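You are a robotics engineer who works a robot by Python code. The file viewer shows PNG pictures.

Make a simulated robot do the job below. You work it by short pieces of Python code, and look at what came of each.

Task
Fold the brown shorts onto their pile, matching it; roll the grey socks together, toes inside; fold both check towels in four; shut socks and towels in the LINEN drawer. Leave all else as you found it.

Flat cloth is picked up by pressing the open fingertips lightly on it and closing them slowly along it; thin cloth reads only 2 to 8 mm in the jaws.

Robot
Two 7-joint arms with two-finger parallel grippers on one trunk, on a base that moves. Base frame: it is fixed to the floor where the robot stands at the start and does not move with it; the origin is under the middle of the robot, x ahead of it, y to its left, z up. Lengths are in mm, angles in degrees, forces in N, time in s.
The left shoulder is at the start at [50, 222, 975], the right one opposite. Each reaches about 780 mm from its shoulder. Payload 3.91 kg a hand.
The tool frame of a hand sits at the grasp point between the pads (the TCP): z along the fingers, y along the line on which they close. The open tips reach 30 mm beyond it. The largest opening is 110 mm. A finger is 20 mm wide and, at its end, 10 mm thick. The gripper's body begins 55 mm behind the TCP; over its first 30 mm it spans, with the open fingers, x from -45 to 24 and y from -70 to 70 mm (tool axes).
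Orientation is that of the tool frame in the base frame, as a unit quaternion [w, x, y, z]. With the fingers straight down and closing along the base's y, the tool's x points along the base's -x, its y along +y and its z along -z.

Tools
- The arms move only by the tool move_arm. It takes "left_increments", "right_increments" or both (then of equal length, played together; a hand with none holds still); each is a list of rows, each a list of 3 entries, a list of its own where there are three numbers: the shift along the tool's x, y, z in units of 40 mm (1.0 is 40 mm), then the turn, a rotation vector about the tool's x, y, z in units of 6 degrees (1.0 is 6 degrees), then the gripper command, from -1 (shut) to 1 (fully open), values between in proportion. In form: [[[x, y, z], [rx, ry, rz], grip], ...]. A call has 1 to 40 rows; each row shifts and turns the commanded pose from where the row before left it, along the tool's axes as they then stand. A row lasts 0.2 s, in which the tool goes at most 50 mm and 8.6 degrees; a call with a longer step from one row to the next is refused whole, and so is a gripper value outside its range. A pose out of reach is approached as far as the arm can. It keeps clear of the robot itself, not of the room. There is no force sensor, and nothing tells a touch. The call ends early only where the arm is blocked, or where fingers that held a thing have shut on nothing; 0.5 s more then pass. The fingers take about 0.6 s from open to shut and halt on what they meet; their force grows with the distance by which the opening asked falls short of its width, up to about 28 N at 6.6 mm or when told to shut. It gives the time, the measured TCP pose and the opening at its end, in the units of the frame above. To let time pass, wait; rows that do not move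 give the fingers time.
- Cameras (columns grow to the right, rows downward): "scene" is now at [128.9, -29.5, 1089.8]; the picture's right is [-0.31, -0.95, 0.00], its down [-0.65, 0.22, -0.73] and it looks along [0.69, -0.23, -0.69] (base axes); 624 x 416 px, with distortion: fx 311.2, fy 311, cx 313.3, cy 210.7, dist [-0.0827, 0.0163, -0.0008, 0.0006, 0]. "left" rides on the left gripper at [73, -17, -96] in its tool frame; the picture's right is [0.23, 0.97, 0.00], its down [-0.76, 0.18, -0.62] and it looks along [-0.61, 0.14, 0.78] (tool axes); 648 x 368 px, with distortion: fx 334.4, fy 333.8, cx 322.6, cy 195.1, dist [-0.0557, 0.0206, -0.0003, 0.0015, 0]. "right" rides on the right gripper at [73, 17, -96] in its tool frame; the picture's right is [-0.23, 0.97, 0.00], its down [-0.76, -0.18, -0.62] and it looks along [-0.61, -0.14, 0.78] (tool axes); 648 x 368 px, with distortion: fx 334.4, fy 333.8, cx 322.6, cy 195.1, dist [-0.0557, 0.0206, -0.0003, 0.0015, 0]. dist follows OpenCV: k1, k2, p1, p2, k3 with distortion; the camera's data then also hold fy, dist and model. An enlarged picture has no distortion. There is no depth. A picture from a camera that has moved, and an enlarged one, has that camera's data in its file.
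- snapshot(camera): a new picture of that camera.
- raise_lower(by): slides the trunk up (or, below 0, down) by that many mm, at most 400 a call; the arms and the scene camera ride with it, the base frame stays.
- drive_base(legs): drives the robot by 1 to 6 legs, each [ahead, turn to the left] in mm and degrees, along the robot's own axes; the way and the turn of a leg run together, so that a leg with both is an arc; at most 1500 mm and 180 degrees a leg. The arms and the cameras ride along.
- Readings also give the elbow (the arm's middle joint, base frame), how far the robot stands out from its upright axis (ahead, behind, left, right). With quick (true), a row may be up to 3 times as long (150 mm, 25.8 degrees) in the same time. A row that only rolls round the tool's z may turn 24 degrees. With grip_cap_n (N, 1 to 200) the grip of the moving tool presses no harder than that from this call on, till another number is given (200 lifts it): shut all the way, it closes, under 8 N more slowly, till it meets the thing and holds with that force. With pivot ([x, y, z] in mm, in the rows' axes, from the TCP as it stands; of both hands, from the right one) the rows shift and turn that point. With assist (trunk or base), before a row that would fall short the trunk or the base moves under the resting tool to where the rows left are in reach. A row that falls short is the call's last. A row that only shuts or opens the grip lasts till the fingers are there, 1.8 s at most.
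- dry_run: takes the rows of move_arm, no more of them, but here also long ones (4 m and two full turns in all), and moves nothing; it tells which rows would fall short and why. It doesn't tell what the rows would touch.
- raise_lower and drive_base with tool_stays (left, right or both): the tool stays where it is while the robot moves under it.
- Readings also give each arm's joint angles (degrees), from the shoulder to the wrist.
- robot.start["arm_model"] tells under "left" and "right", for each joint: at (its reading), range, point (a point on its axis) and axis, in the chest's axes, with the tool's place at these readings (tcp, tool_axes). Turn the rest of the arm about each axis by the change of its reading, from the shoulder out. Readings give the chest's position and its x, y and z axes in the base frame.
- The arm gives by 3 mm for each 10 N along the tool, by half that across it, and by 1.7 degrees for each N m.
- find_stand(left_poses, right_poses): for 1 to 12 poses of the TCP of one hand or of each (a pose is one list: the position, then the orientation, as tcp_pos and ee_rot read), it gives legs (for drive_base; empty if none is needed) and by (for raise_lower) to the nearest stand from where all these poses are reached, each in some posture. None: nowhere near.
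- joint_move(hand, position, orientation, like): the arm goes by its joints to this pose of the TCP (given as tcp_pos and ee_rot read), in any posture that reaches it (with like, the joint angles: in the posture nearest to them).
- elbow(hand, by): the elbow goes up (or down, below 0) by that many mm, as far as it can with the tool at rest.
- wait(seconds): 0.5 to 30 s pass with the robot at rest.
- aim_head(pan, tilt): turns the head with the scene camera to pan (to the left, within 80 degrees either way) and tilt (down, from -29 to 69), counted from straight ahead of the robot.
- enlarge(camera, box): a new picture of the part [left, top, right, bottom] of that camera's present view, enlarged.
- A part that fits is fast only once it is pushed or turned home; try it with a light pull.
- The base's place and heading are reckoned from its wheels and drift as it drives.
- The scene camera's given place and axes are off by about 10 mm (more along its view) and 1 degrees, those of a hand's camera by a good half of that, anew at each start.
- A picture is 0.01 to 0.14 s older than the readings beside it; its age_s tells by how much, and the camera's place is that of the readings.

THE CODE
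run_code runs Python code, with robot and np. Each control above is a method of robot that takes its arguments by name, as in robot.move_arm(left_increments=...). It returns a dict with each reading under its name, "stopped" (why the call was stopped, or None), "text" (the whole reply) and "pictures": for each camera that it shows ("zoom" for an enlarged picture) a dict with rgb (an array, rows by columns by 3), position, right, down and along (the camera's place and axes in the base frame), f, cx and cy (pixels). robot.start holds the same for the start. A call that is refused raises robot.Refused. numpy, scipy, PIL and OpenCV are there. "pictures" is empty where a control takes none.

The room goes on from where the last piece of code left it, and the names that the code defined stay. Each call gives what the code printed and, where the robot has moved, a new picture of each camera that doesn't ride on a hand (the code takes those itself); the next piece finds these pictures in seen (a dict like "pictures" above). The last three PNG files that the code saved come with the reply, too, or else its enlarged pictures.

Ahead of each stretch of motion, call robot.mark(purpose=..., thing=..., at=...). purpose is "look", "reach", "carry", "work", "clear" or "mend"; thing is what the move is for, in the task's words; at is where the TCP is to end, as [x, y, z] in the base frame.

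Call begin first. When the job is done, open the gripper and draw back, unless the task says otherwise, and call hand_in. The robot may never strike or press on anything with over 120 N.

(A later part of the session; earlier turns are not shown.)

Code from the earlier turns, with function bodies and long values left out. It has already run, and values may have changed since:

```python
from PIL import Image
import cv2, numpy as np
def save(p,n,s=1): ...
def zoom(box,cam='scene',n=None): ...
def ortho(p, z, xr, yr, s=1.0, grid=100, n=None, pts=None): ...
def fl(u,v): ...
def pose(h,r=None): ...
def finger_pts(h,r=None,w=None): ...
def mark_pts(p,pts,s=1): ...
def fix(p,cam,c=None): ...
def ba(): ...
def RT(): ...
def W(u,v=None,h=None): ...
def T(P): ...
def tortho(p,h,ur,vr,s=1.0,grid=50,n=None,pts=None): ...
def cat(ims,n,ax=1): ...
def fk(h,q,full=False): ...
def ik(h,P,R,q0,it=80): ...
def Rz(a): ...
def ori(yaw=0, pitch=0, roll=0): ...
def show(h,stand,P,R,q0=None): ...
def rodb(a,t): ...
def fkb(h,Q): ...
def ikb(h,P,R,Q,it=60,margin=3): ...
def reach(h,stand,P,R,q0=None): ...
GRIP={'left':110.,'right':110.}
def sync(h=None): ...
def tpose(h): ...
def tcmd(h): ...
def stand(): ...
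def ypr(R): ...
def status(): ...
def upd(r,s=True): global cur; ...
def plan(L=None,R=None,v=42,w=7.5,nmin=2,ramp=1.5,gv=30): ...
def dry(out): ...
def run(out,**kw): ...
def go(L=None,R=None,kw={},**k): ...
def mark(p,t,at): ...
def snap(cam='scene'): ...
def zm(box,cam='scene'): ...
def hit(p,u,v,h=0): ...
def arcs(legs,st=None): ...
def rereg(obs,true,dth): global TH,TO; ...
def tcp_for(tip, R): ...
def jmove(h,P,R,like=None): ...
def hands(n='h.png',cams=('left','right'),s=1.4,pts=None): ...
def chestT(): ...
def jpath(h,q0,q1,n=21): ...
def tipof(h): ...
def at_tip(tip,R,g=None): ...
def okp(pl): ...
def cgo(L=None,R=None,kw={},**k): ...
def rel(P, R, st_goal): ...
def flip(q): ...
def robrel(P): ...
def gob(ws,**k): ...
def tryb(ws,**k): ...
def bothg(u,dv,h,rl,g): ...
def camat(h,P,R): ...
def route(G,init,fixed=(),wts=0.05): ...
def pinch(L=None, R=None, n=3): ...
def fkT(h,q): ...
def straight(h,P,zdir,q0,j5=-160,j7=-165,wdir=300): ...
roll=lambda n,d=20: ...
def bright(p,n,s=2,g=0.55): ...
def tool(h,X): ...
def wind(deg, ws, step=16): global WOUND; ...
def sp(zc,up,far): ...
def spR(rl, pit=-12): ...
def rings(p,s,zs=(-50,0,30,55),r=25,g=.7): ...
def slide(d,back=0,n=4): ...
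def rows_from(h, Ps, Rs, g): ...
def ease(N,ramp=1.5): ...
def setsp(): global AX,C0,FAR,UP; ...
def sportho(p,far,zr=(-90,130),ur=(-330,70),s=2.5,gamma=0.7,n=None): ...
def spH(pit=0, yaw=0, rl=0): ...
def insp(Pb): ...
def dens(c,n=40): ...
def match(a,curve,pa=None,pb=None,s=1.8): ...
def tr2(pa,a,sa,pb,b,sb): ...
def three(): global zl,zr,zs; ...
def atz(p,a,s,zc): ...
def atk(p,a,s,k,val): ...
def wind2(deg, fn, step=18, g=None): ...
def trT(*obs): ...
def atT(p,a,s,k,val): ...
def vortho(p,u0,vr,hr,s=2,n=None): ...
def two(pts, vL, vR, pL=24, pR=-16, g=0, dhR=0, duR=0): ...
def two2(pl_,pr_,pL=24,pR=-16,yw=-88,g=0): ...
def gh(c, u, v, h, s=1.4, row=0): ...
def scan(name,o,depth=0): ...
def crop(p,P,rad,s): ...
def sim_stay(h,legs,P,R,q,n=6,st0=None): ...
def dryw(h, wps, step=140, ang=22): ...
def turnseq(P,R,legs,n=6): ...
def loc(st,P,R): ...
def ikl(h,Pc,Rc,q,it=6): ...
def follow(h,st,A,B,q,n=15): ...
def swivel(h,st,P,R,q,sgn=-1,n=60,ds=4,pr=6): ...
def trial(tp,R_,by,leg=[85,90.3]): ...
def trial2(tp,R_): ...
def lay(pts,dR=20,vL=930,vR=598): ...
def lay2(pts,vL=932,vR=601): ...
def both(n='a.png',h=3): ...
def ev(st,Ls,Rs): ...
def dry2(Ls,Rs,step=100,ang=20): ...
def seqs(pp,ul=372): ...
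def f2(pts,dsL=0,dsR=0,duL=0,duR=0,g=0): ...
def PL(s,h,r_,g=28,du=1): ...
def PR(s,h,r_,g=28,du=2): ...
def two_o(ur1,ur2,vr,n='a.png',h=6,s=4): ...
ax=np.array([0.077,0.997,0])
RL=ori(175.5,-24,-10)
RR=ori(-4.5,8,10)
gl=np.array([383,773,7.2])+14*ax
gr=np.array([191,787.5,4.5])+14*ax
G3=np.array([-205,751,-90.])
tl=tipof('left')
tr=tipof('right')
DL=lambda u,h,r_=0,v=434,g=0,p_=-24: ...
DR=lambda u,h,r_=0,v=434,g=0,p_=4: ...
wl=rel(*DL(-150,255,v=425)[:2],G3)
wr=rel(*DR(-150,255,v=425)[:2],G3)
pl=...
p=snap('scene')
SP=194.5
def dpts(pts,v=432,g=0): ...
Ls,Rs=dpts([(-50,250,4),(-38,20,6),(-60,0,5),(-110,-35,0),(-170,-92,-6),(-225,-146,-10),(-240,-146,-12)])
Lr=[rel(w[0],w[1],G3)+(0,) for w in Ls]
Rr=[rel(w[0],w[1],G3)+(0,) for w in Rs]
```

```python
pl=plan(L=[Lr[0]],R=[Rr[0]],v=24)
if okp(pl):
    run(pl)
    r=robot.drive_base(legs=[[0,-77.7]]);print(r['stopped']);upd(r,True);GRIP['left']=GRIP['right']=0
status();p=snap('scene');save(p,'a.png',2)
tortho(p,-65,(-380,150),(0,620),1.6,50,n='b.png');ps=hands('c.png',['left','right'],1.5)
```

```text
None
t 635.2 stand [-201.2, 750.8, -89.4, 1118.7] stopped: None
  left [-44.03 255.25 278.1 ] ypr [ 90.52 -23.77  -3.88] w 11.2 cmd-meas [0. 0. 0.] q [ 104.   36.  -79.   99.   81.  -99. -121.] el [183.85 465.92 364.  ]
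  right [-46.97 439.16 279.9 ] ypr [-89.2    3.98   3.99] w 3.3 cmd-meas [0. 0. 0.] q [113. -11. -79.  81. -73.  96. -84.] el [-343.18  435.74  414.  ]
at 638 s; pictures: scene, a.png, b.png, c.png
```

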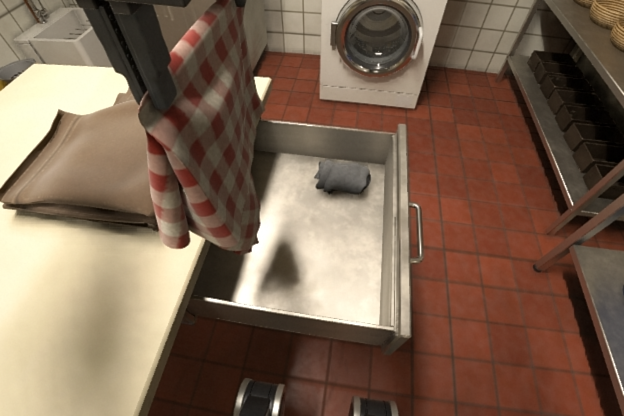

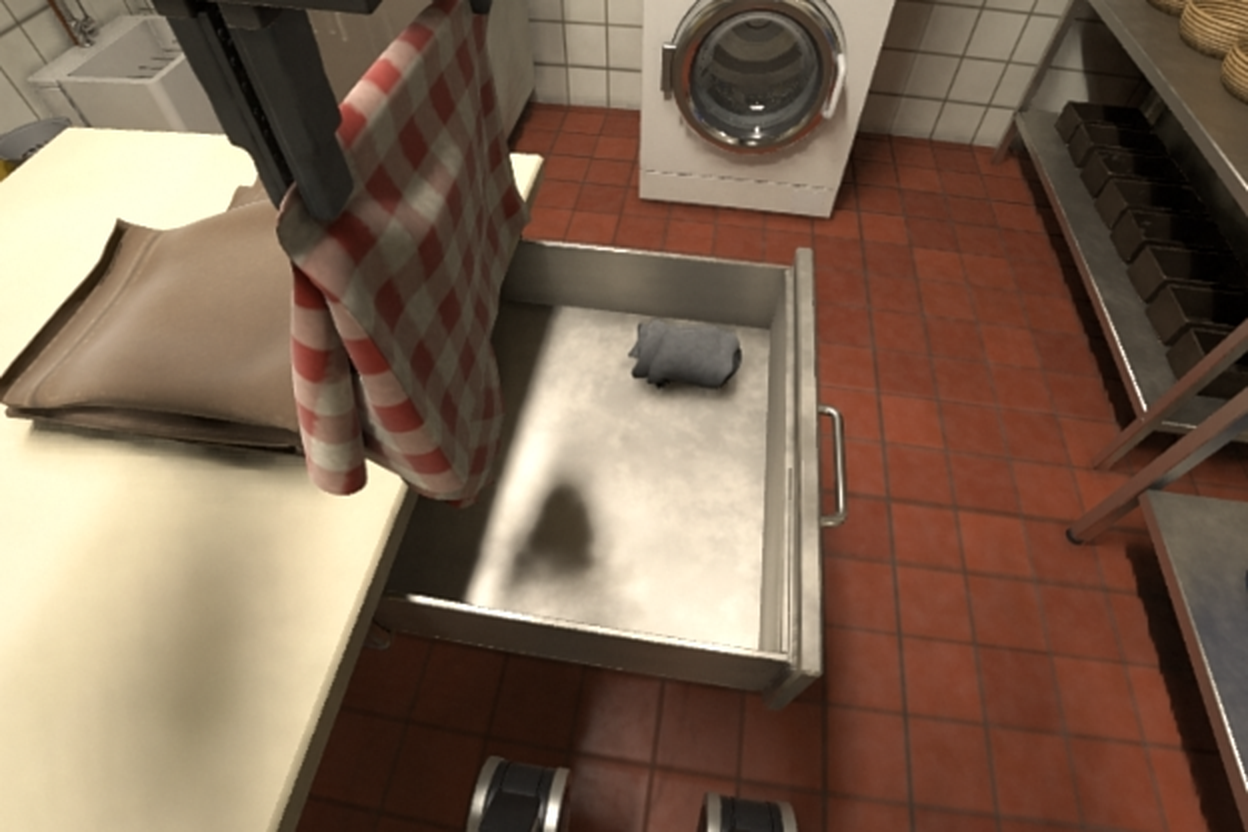

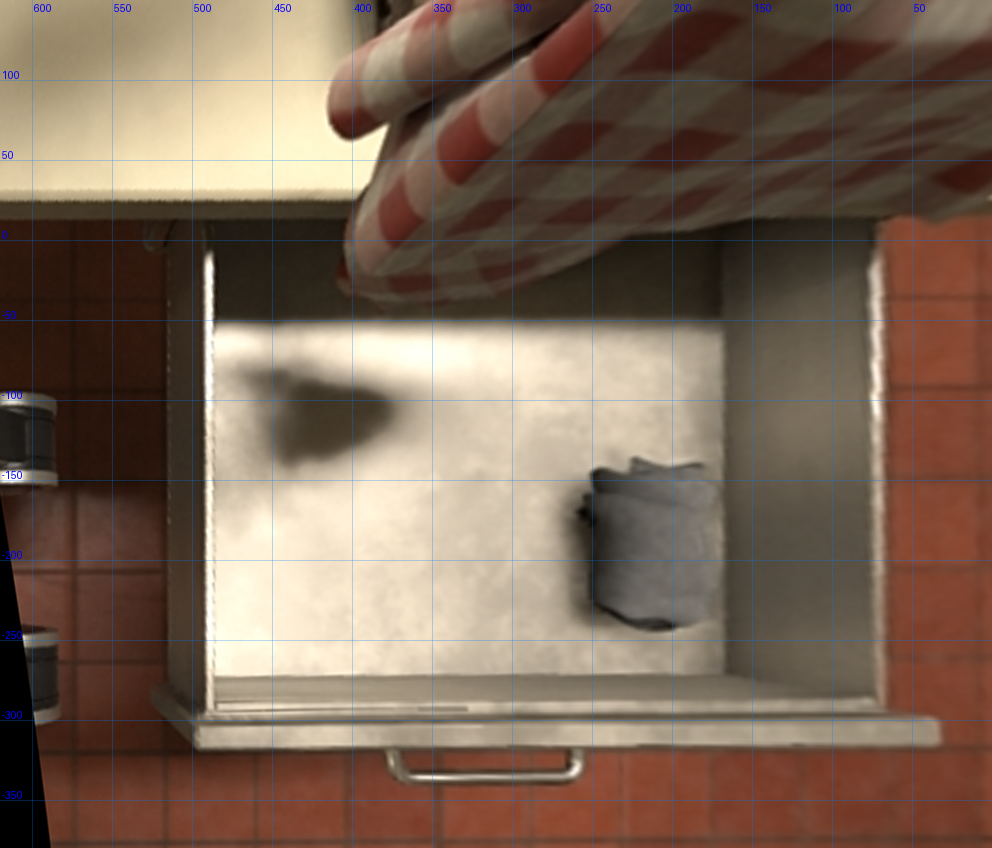

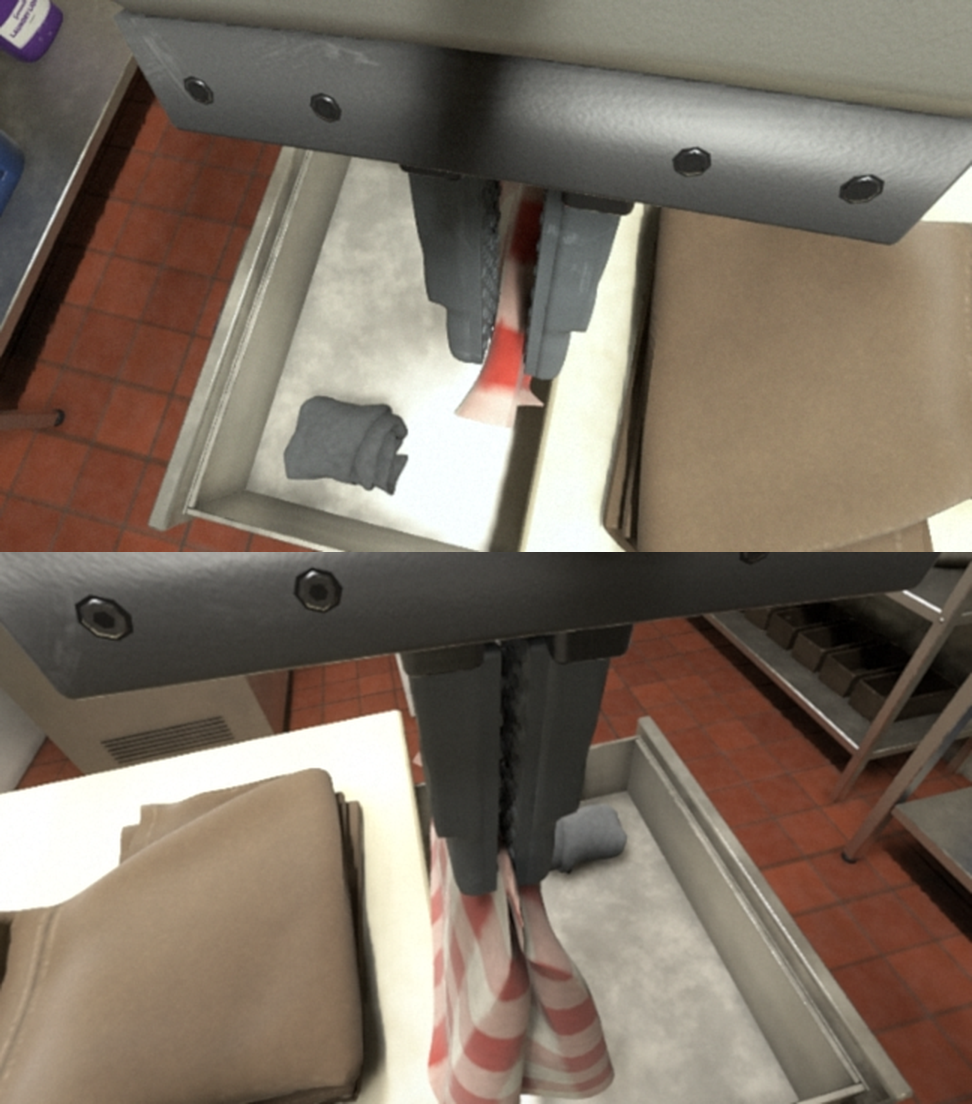

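```python
z=zm([100,0,300,270],'scene');save(z,'a.png',2)
z2=zm([220,0,400,200],'right');Image.fromarray(z2['rgb'][::-1,::-1]).resize((1296,736)).save('b.png')
status()
```

```text
t 635.2 stand [-201.2, 750.8, -89.4, 1118.7] stopped: None
  left [-44.03 255.25 278.1 ] ypr [ 90.52 -23.77  -3.88] w 11.2 cmd-meas [0. 0. 0.] q [ 104.   36.  -79.   99.   81.  -99. -121.] el [183.85 465.92 364.  ]
  right [-46.97 439.16 279.9 ] ypr [-89.2    3.98   3.99] w 3.3 cmd-meas [0. 0. 0.] q [113. -11. -79.  81. -73.  96. -84.] el [-343.18  435.74  414.  ]
at 638 s; pictures: a.png, b.png
```

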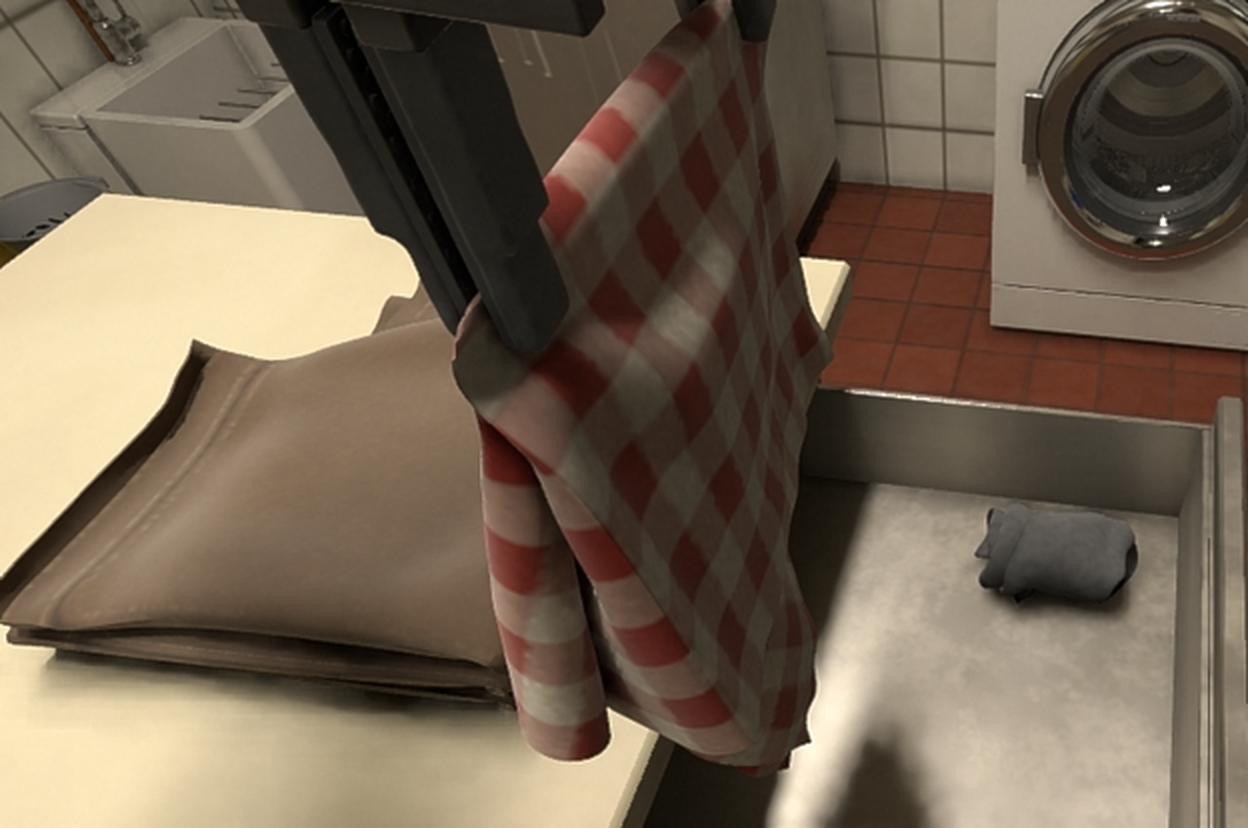

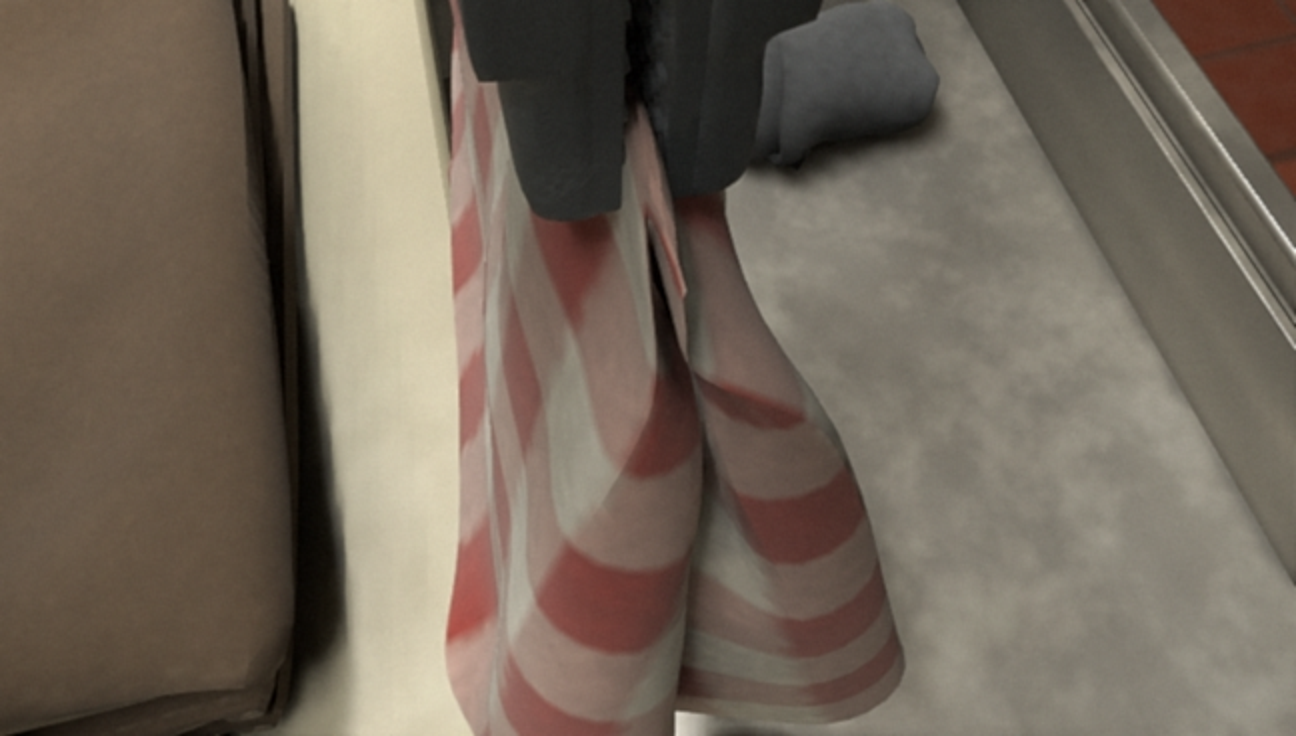

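```python
SP=193
Ls,Rs=dpts([(-52,140,4),(-46,35,5),(-52,12,6),(-80,-4,6),(-122,-32,3),(-170,-80,-3)],v=434)
pl=plan(L=Ls,R=Rs,v=[30,28,16,16,18,18],ramp=2)
if okp(pl): run(pl)
status();p=snap('scene');save(p,'a.png',2);ps=hands('c.png',['left','right'],1.5)
```

```text
t 642.3 stand [-201.2, 750.8, -89.4, 1119.2] stopped: None
  left [-168.39  252.91  -51.6 ] ypr [ 89.86 -24.02   2.78] w 3.0 cmd-meas [-0.18  0.3  -0.03] q [  69.   18.  -96.   87.   46.  -68. -101.] el [ 98.4  438.29 192.  ]
  right [-168.3   436.34  -50.6 ] ypr [-90.02   4.18  -3.04] w 3.3 cmd-meas [-0.13 -0.25  0.49] q [  85.    2. -117.  102. -105.   69.  -74.] el [-414.41  402.55  263.  ]
at 642 s; pictures: scene, a.png, c.png
```

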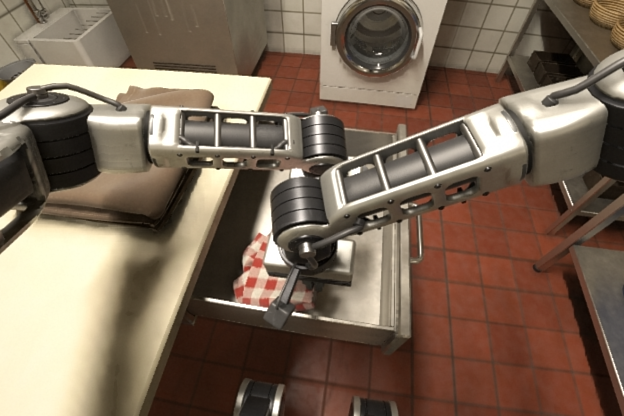

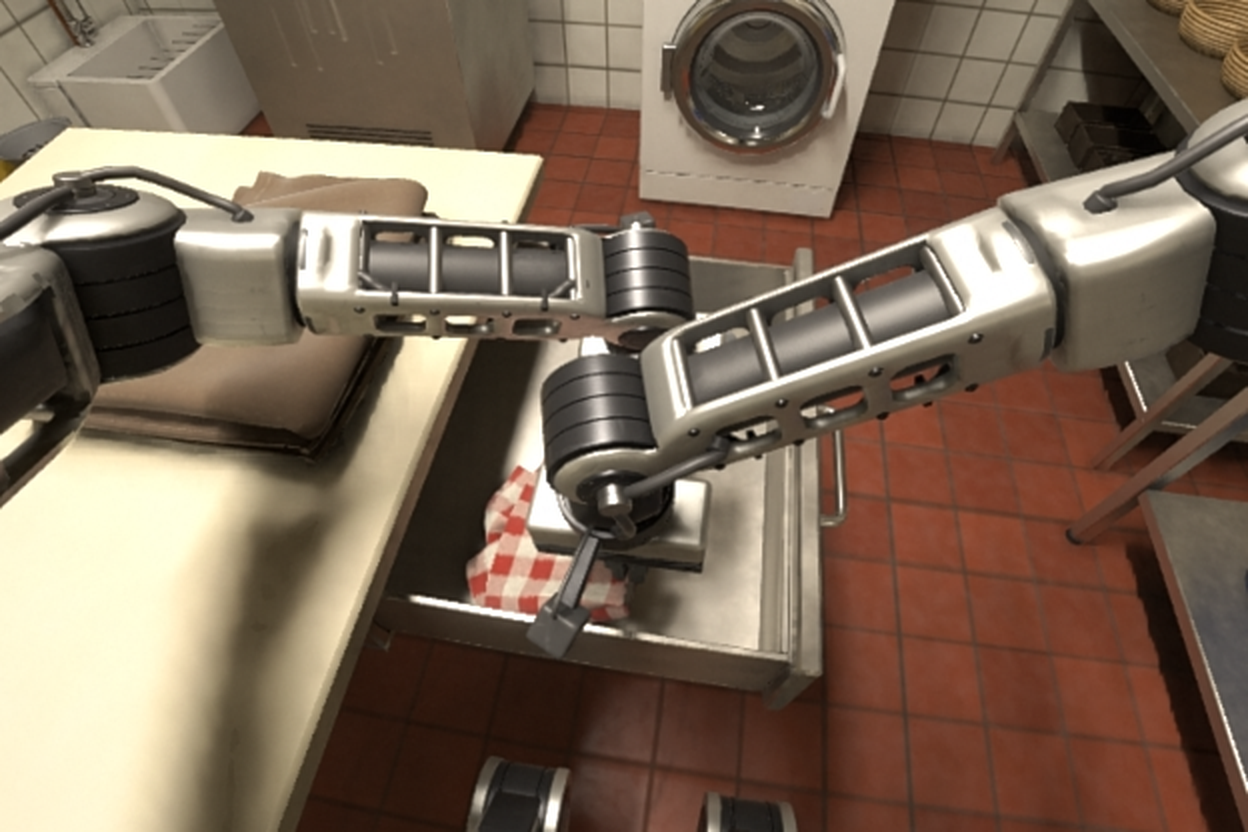

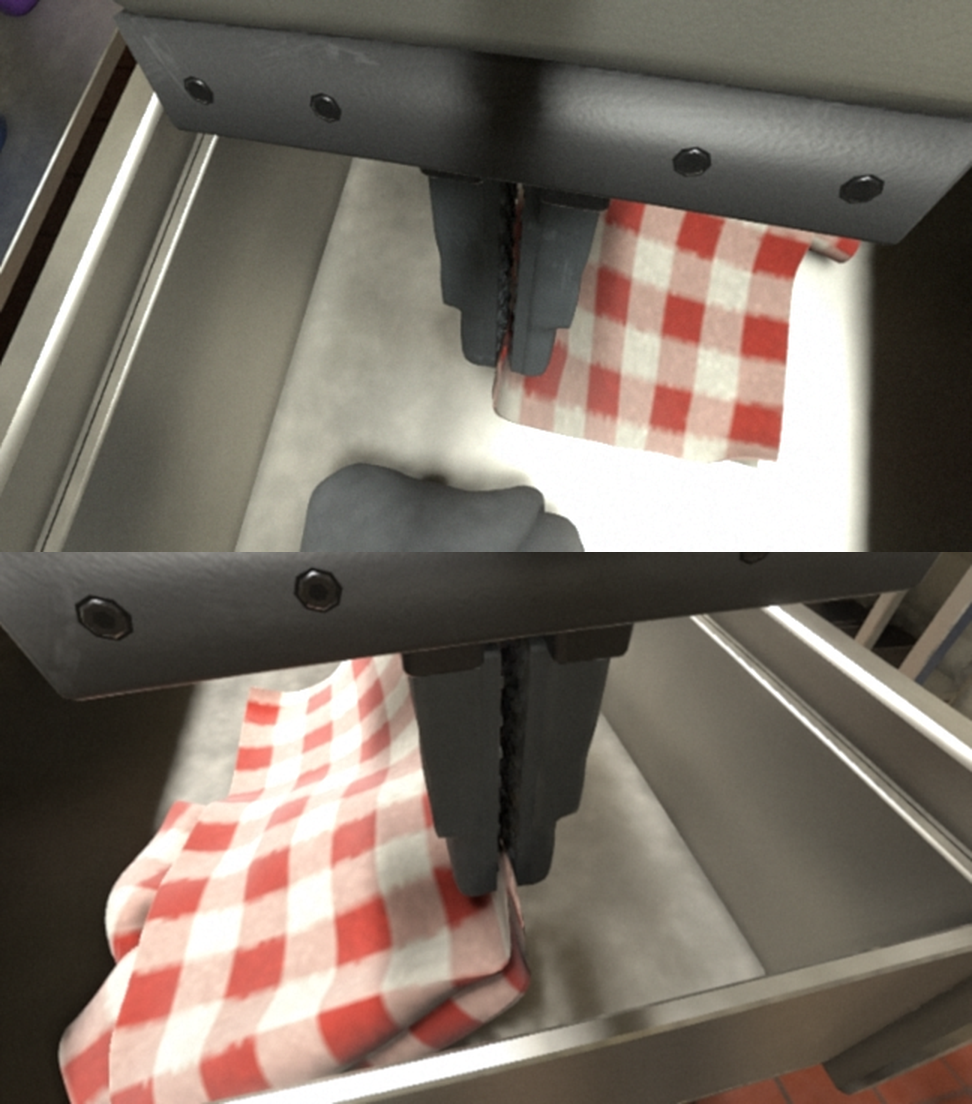

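```python
z=zm([220,220,330,320],'scene');save(z,'a.png',2)
a=tortho(snap('left'),-152,(-230,20),(180,500),3,20);b=tortho(snap('right'),-152,(-230,20),(180,500),3,20)
im=Image.new('RGB',(a.width,a.height*2));im.paste(a,(0,0));im.paste(b,(0,a.height));im.save('b.png')
z2=zm([280,0,648,300],'right');Image.fromarray(z2['rgb'][::-1,::-1]).resize((1296,736)).save('c.png')
```

```text
at 642 s; pictures: a.png, b.png, c.png
```

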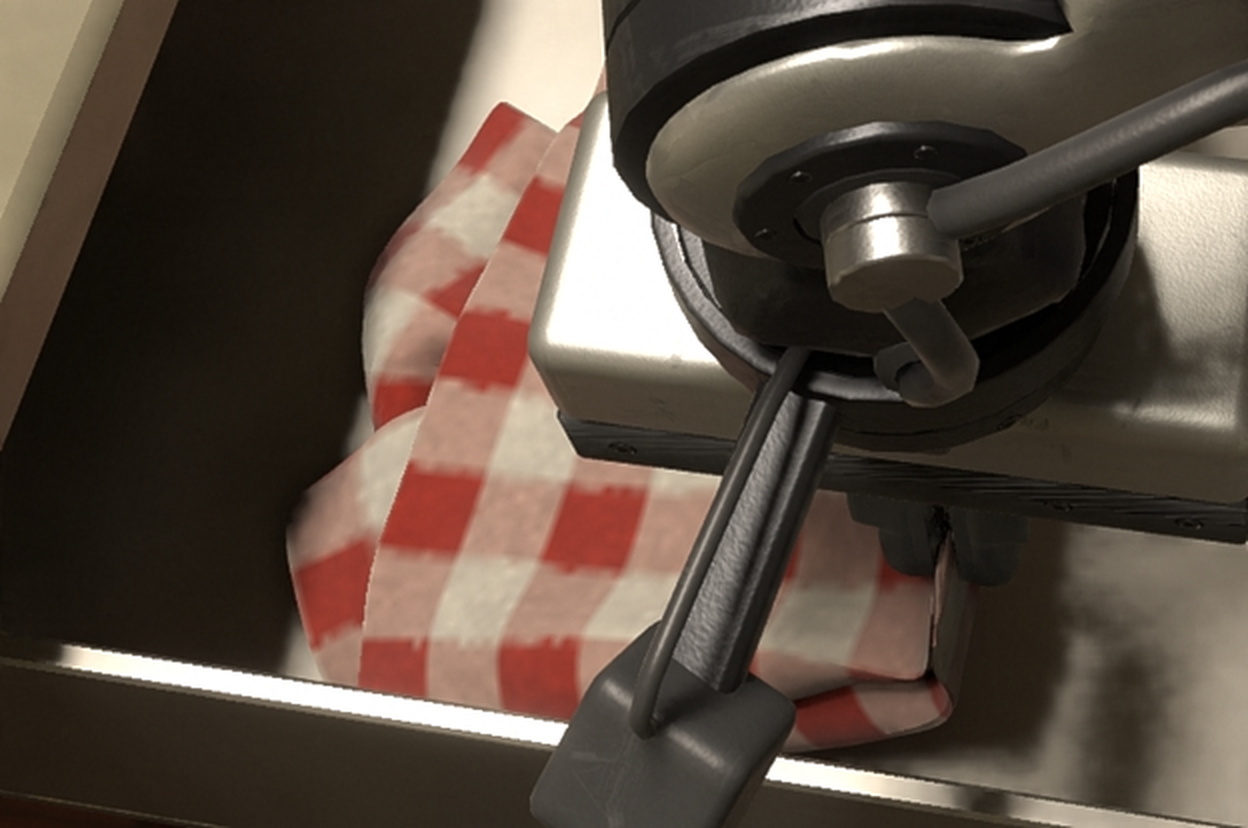

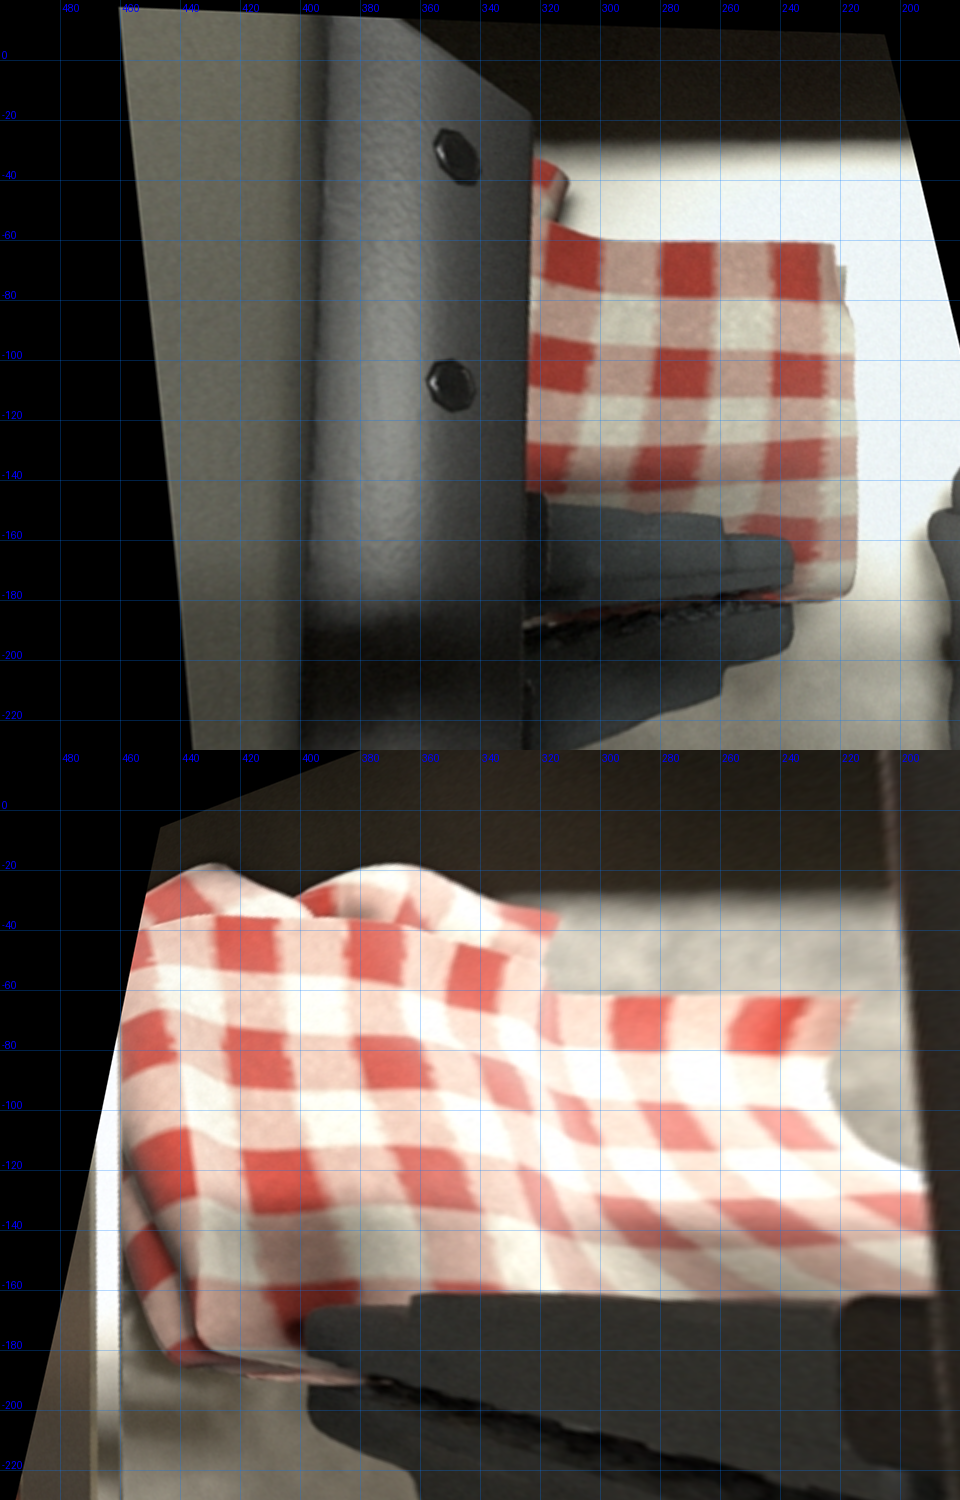

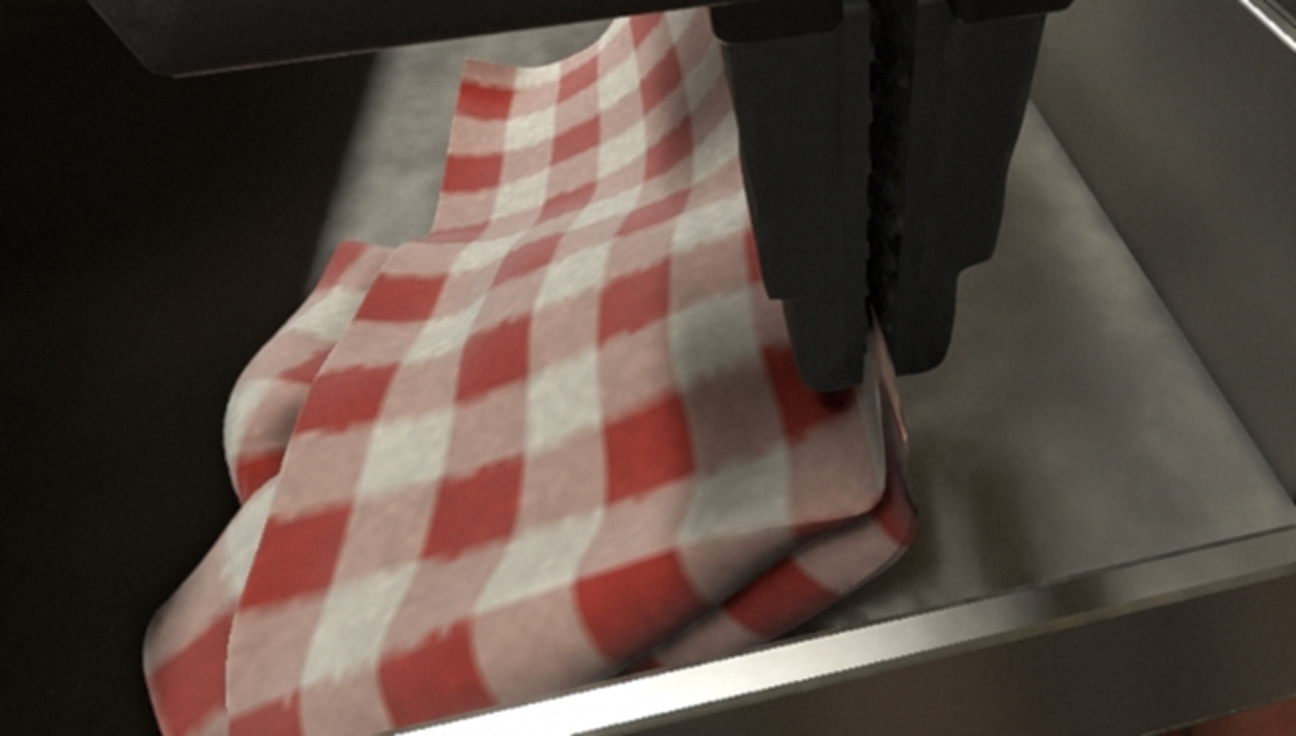

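```python
mark('mend','red check towel',(-110,335,330))
SP=192
Ls,Rs=dpts([(-140,-30,0),(-120,60,0),(-130,180,0),(-150,300,0)],v=432)
pl=plan(L=Ls,R=Rs,v=[20,26,30,30],ramp=2)
if okp(pl): run(pl)
status();p=snap('scene');save(p,'a.png',2);ps=hands('c.png',['left','right'],1.5)
```

```text
t 646.1 stand [-201.2, 750.8, -89.4, 1118.3] stopped: None
  left [-149.74  252.62  328.8 ] ypr [ 89.86 -24.03   0.03] w 3.0 cmd-meas [-0.26 -0.41 -0.39] q [ 108.   18.  -74.   85.   83. -102. -116.] el [ 96.34 432.84 391.  ]
  right [-150.25  434.32  330.2 ] ypr [-89.83   3.83  -0.07] w 3.3 cmd-meas [ 0.25 -0.23 -0.27] q [121.   6. -79.  93. -62. 102. -87.] el [-431.09  444.25  453.  ]
at 647 s; pictures: scene, a.png, c.png
```

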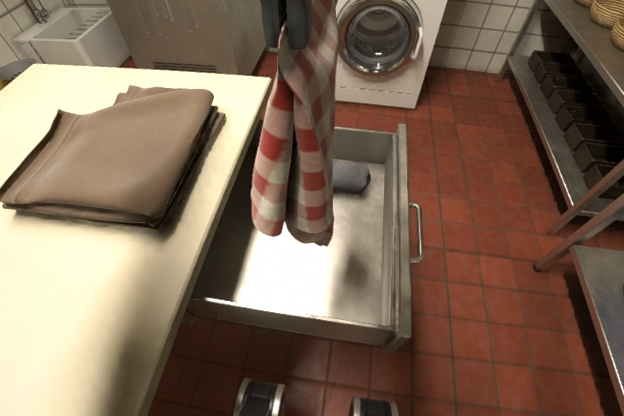

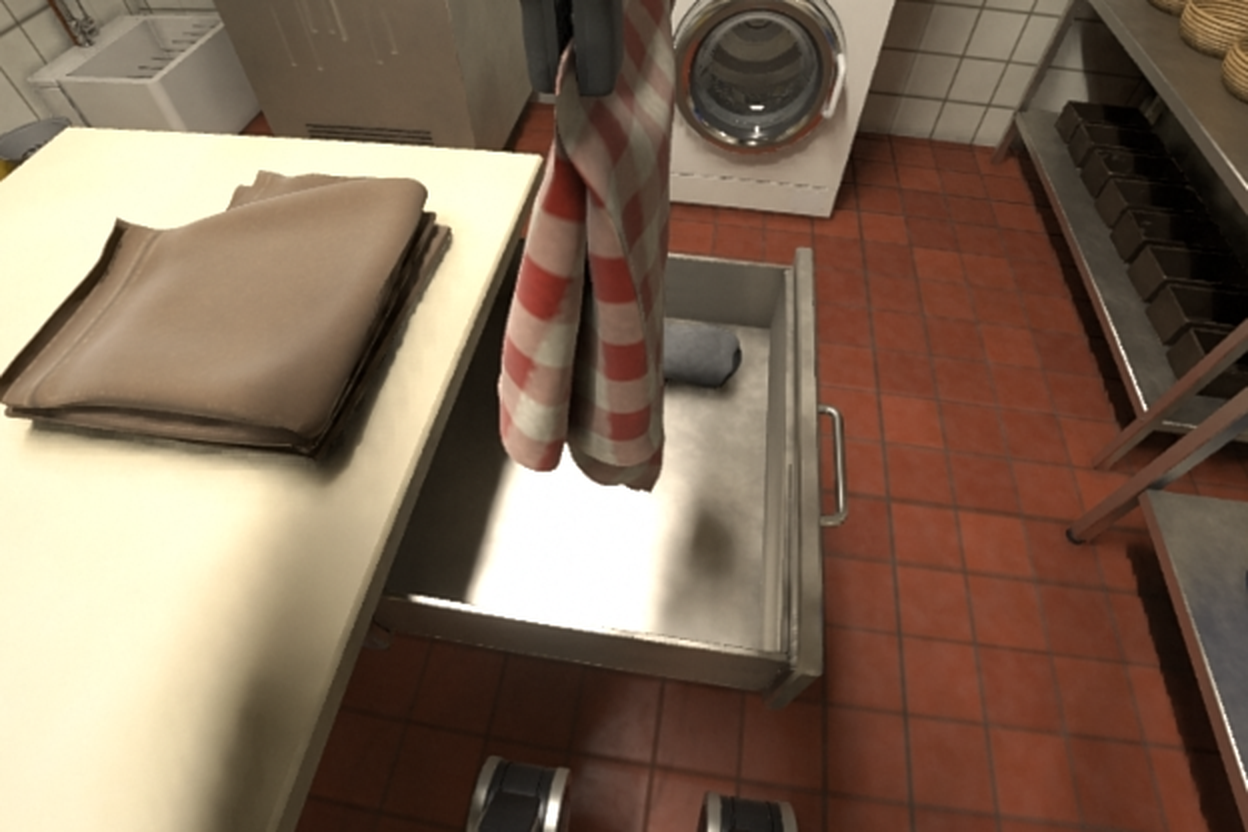

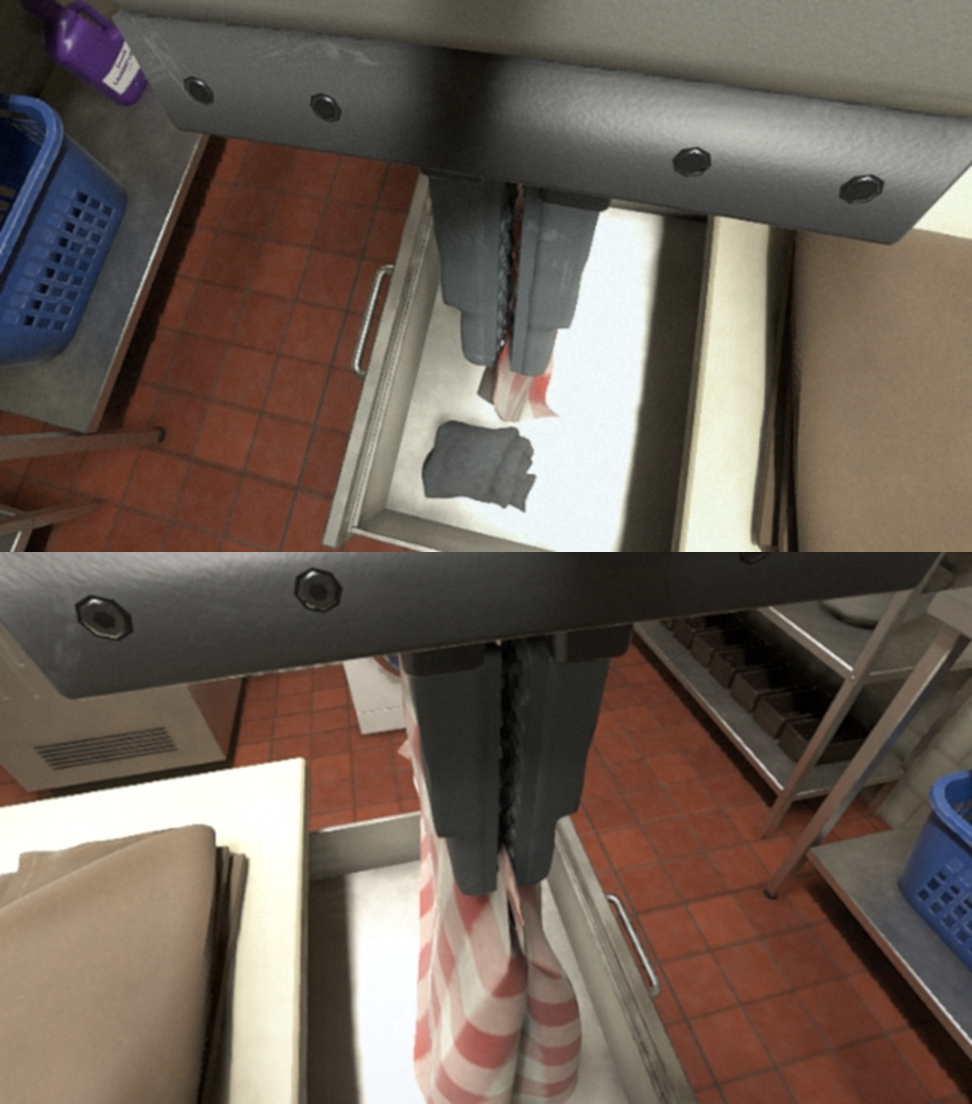

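```python
mark('mend','red check towel',(210,650,40))
r=robot.raise_lower(by=110);upd(r,True)
r=robot.drive_base(legs=[[0,89.4]]);print(r['stopped']);upd(r,True);GRIP['left']=GRIP['right']=0
status();p=snap('scene');save(p,'a.png',2);ps=hands('c.png',['left','right'],1.5)
```

```text
None
t 652.7 stand [-201.7, 753.4, -1.2, 1229.0] stopped: None
  left [297.85 788.33 438.  ] ypr [178.24 -24.15   0.13] w 3.0 cmd-meas [0. 0. 0.] q [ 108.   18.  -75.   85.   83. -102. -115.] el [ 126.71 1040.93  501.  ]
  right [116.23 794.64 439.5 ] ypr [-2.05  3.93 -0.15] w 3.3 cmd-meas [0. 0. 0.] q [120.   6. -79.  93. -62. 101. -87.] el [ 96.88 514.23 564.  ]
at 653 s; pictures: scene, a.png, c.png
```

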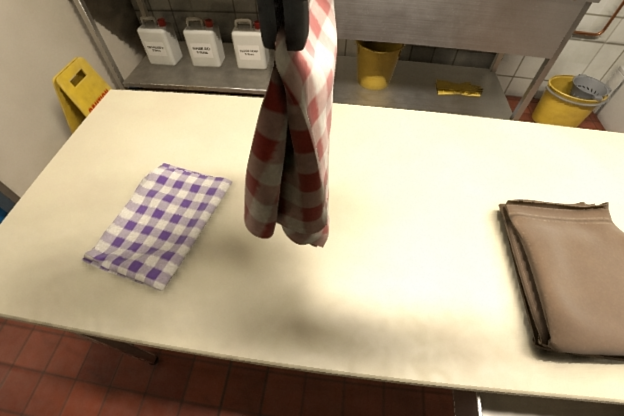

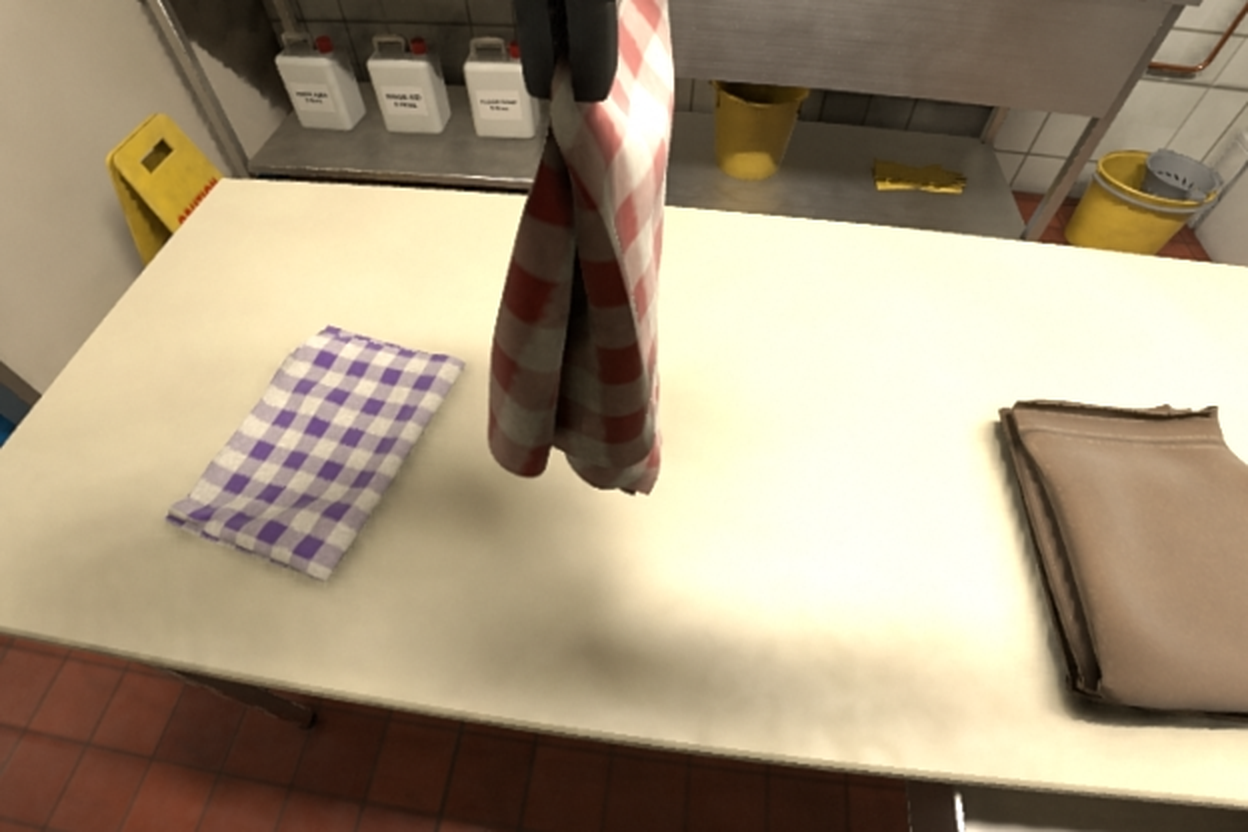

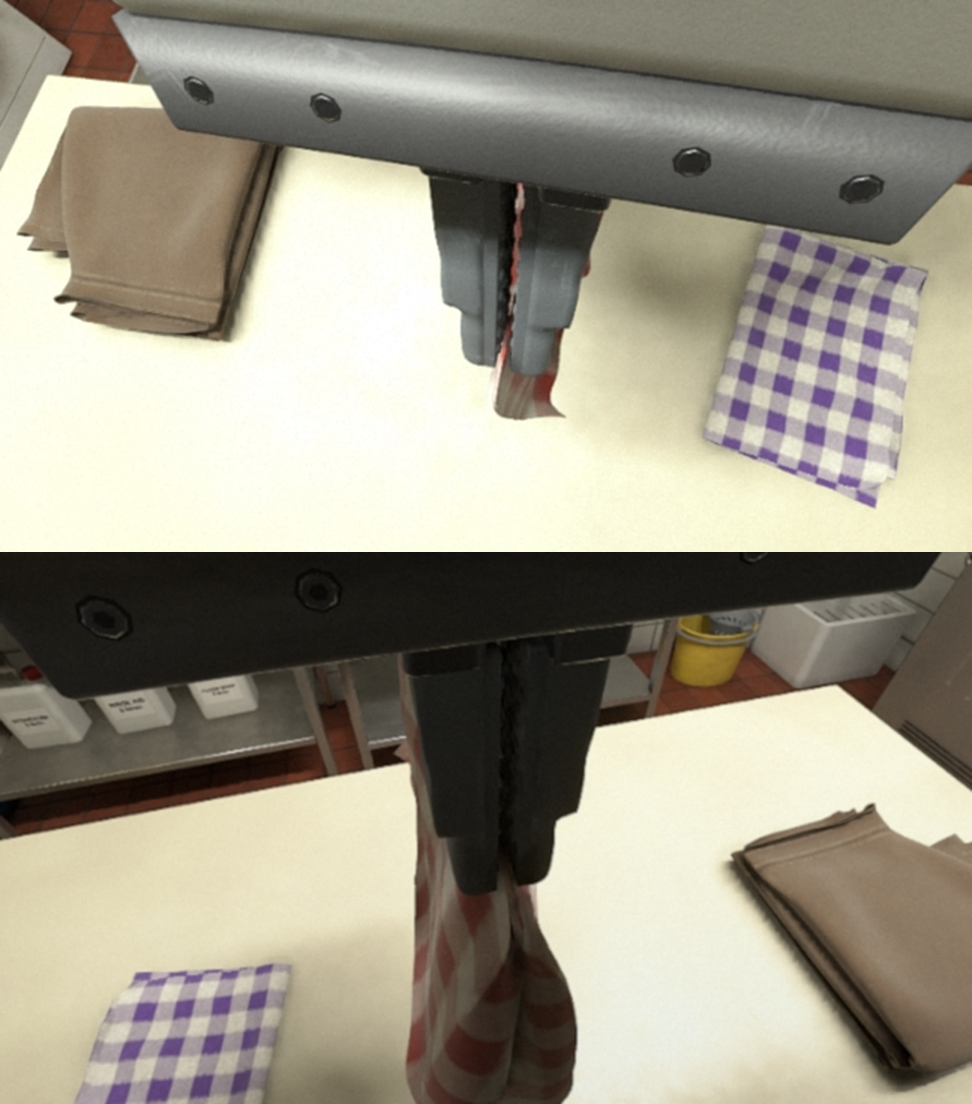

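```python
def bpts(pts,g=0): return dict(L=[at_tip((303,v,h+1),ori(180,-25,-r_),g) for v,h,r_ in pts],R=[at_tip((111,v,h+dh),ori(0,3,r_),g) for (v,h,r_),dh in zip(pts,[0,0,0,2,6,10])])
pl=plan(**bpts([(845,330,2),(848,250,4),(825,172,6),(778,132,6),(718,76,5),(655,13,4)]),v=[28,28,22,20,20,20],ramp=2)
if okp(pl): run(pl)
status();p=snap('scene');save(p,'a.png',2);ps=hands('c.png',['left','right'],1.5)
```

```text
t 659.4 stand [-201.7, 753.4, -1.2, 1227.4] stopped: None
  left [289.18 651.81  42.  ] ypr [179.65 -24.92  -4.23] w 3.6 cmd-meas [ 1.14  1.29 -0.88] q [ 68.  -9. -99.  60.  47. -74. -99.] el [118.42 901.23 295.  ]
  right [108.19 651.83  52.2 ] ypr [-0.11  2.88  3.83] w 3.3 cmd-meas [1.24 1.08 0.69] q [  88.   30. -124.  121. -115.   58.  -82.] el [104.34 388.56 385.  ]
at 659 s; pictures: scene, a.png, c.png
```

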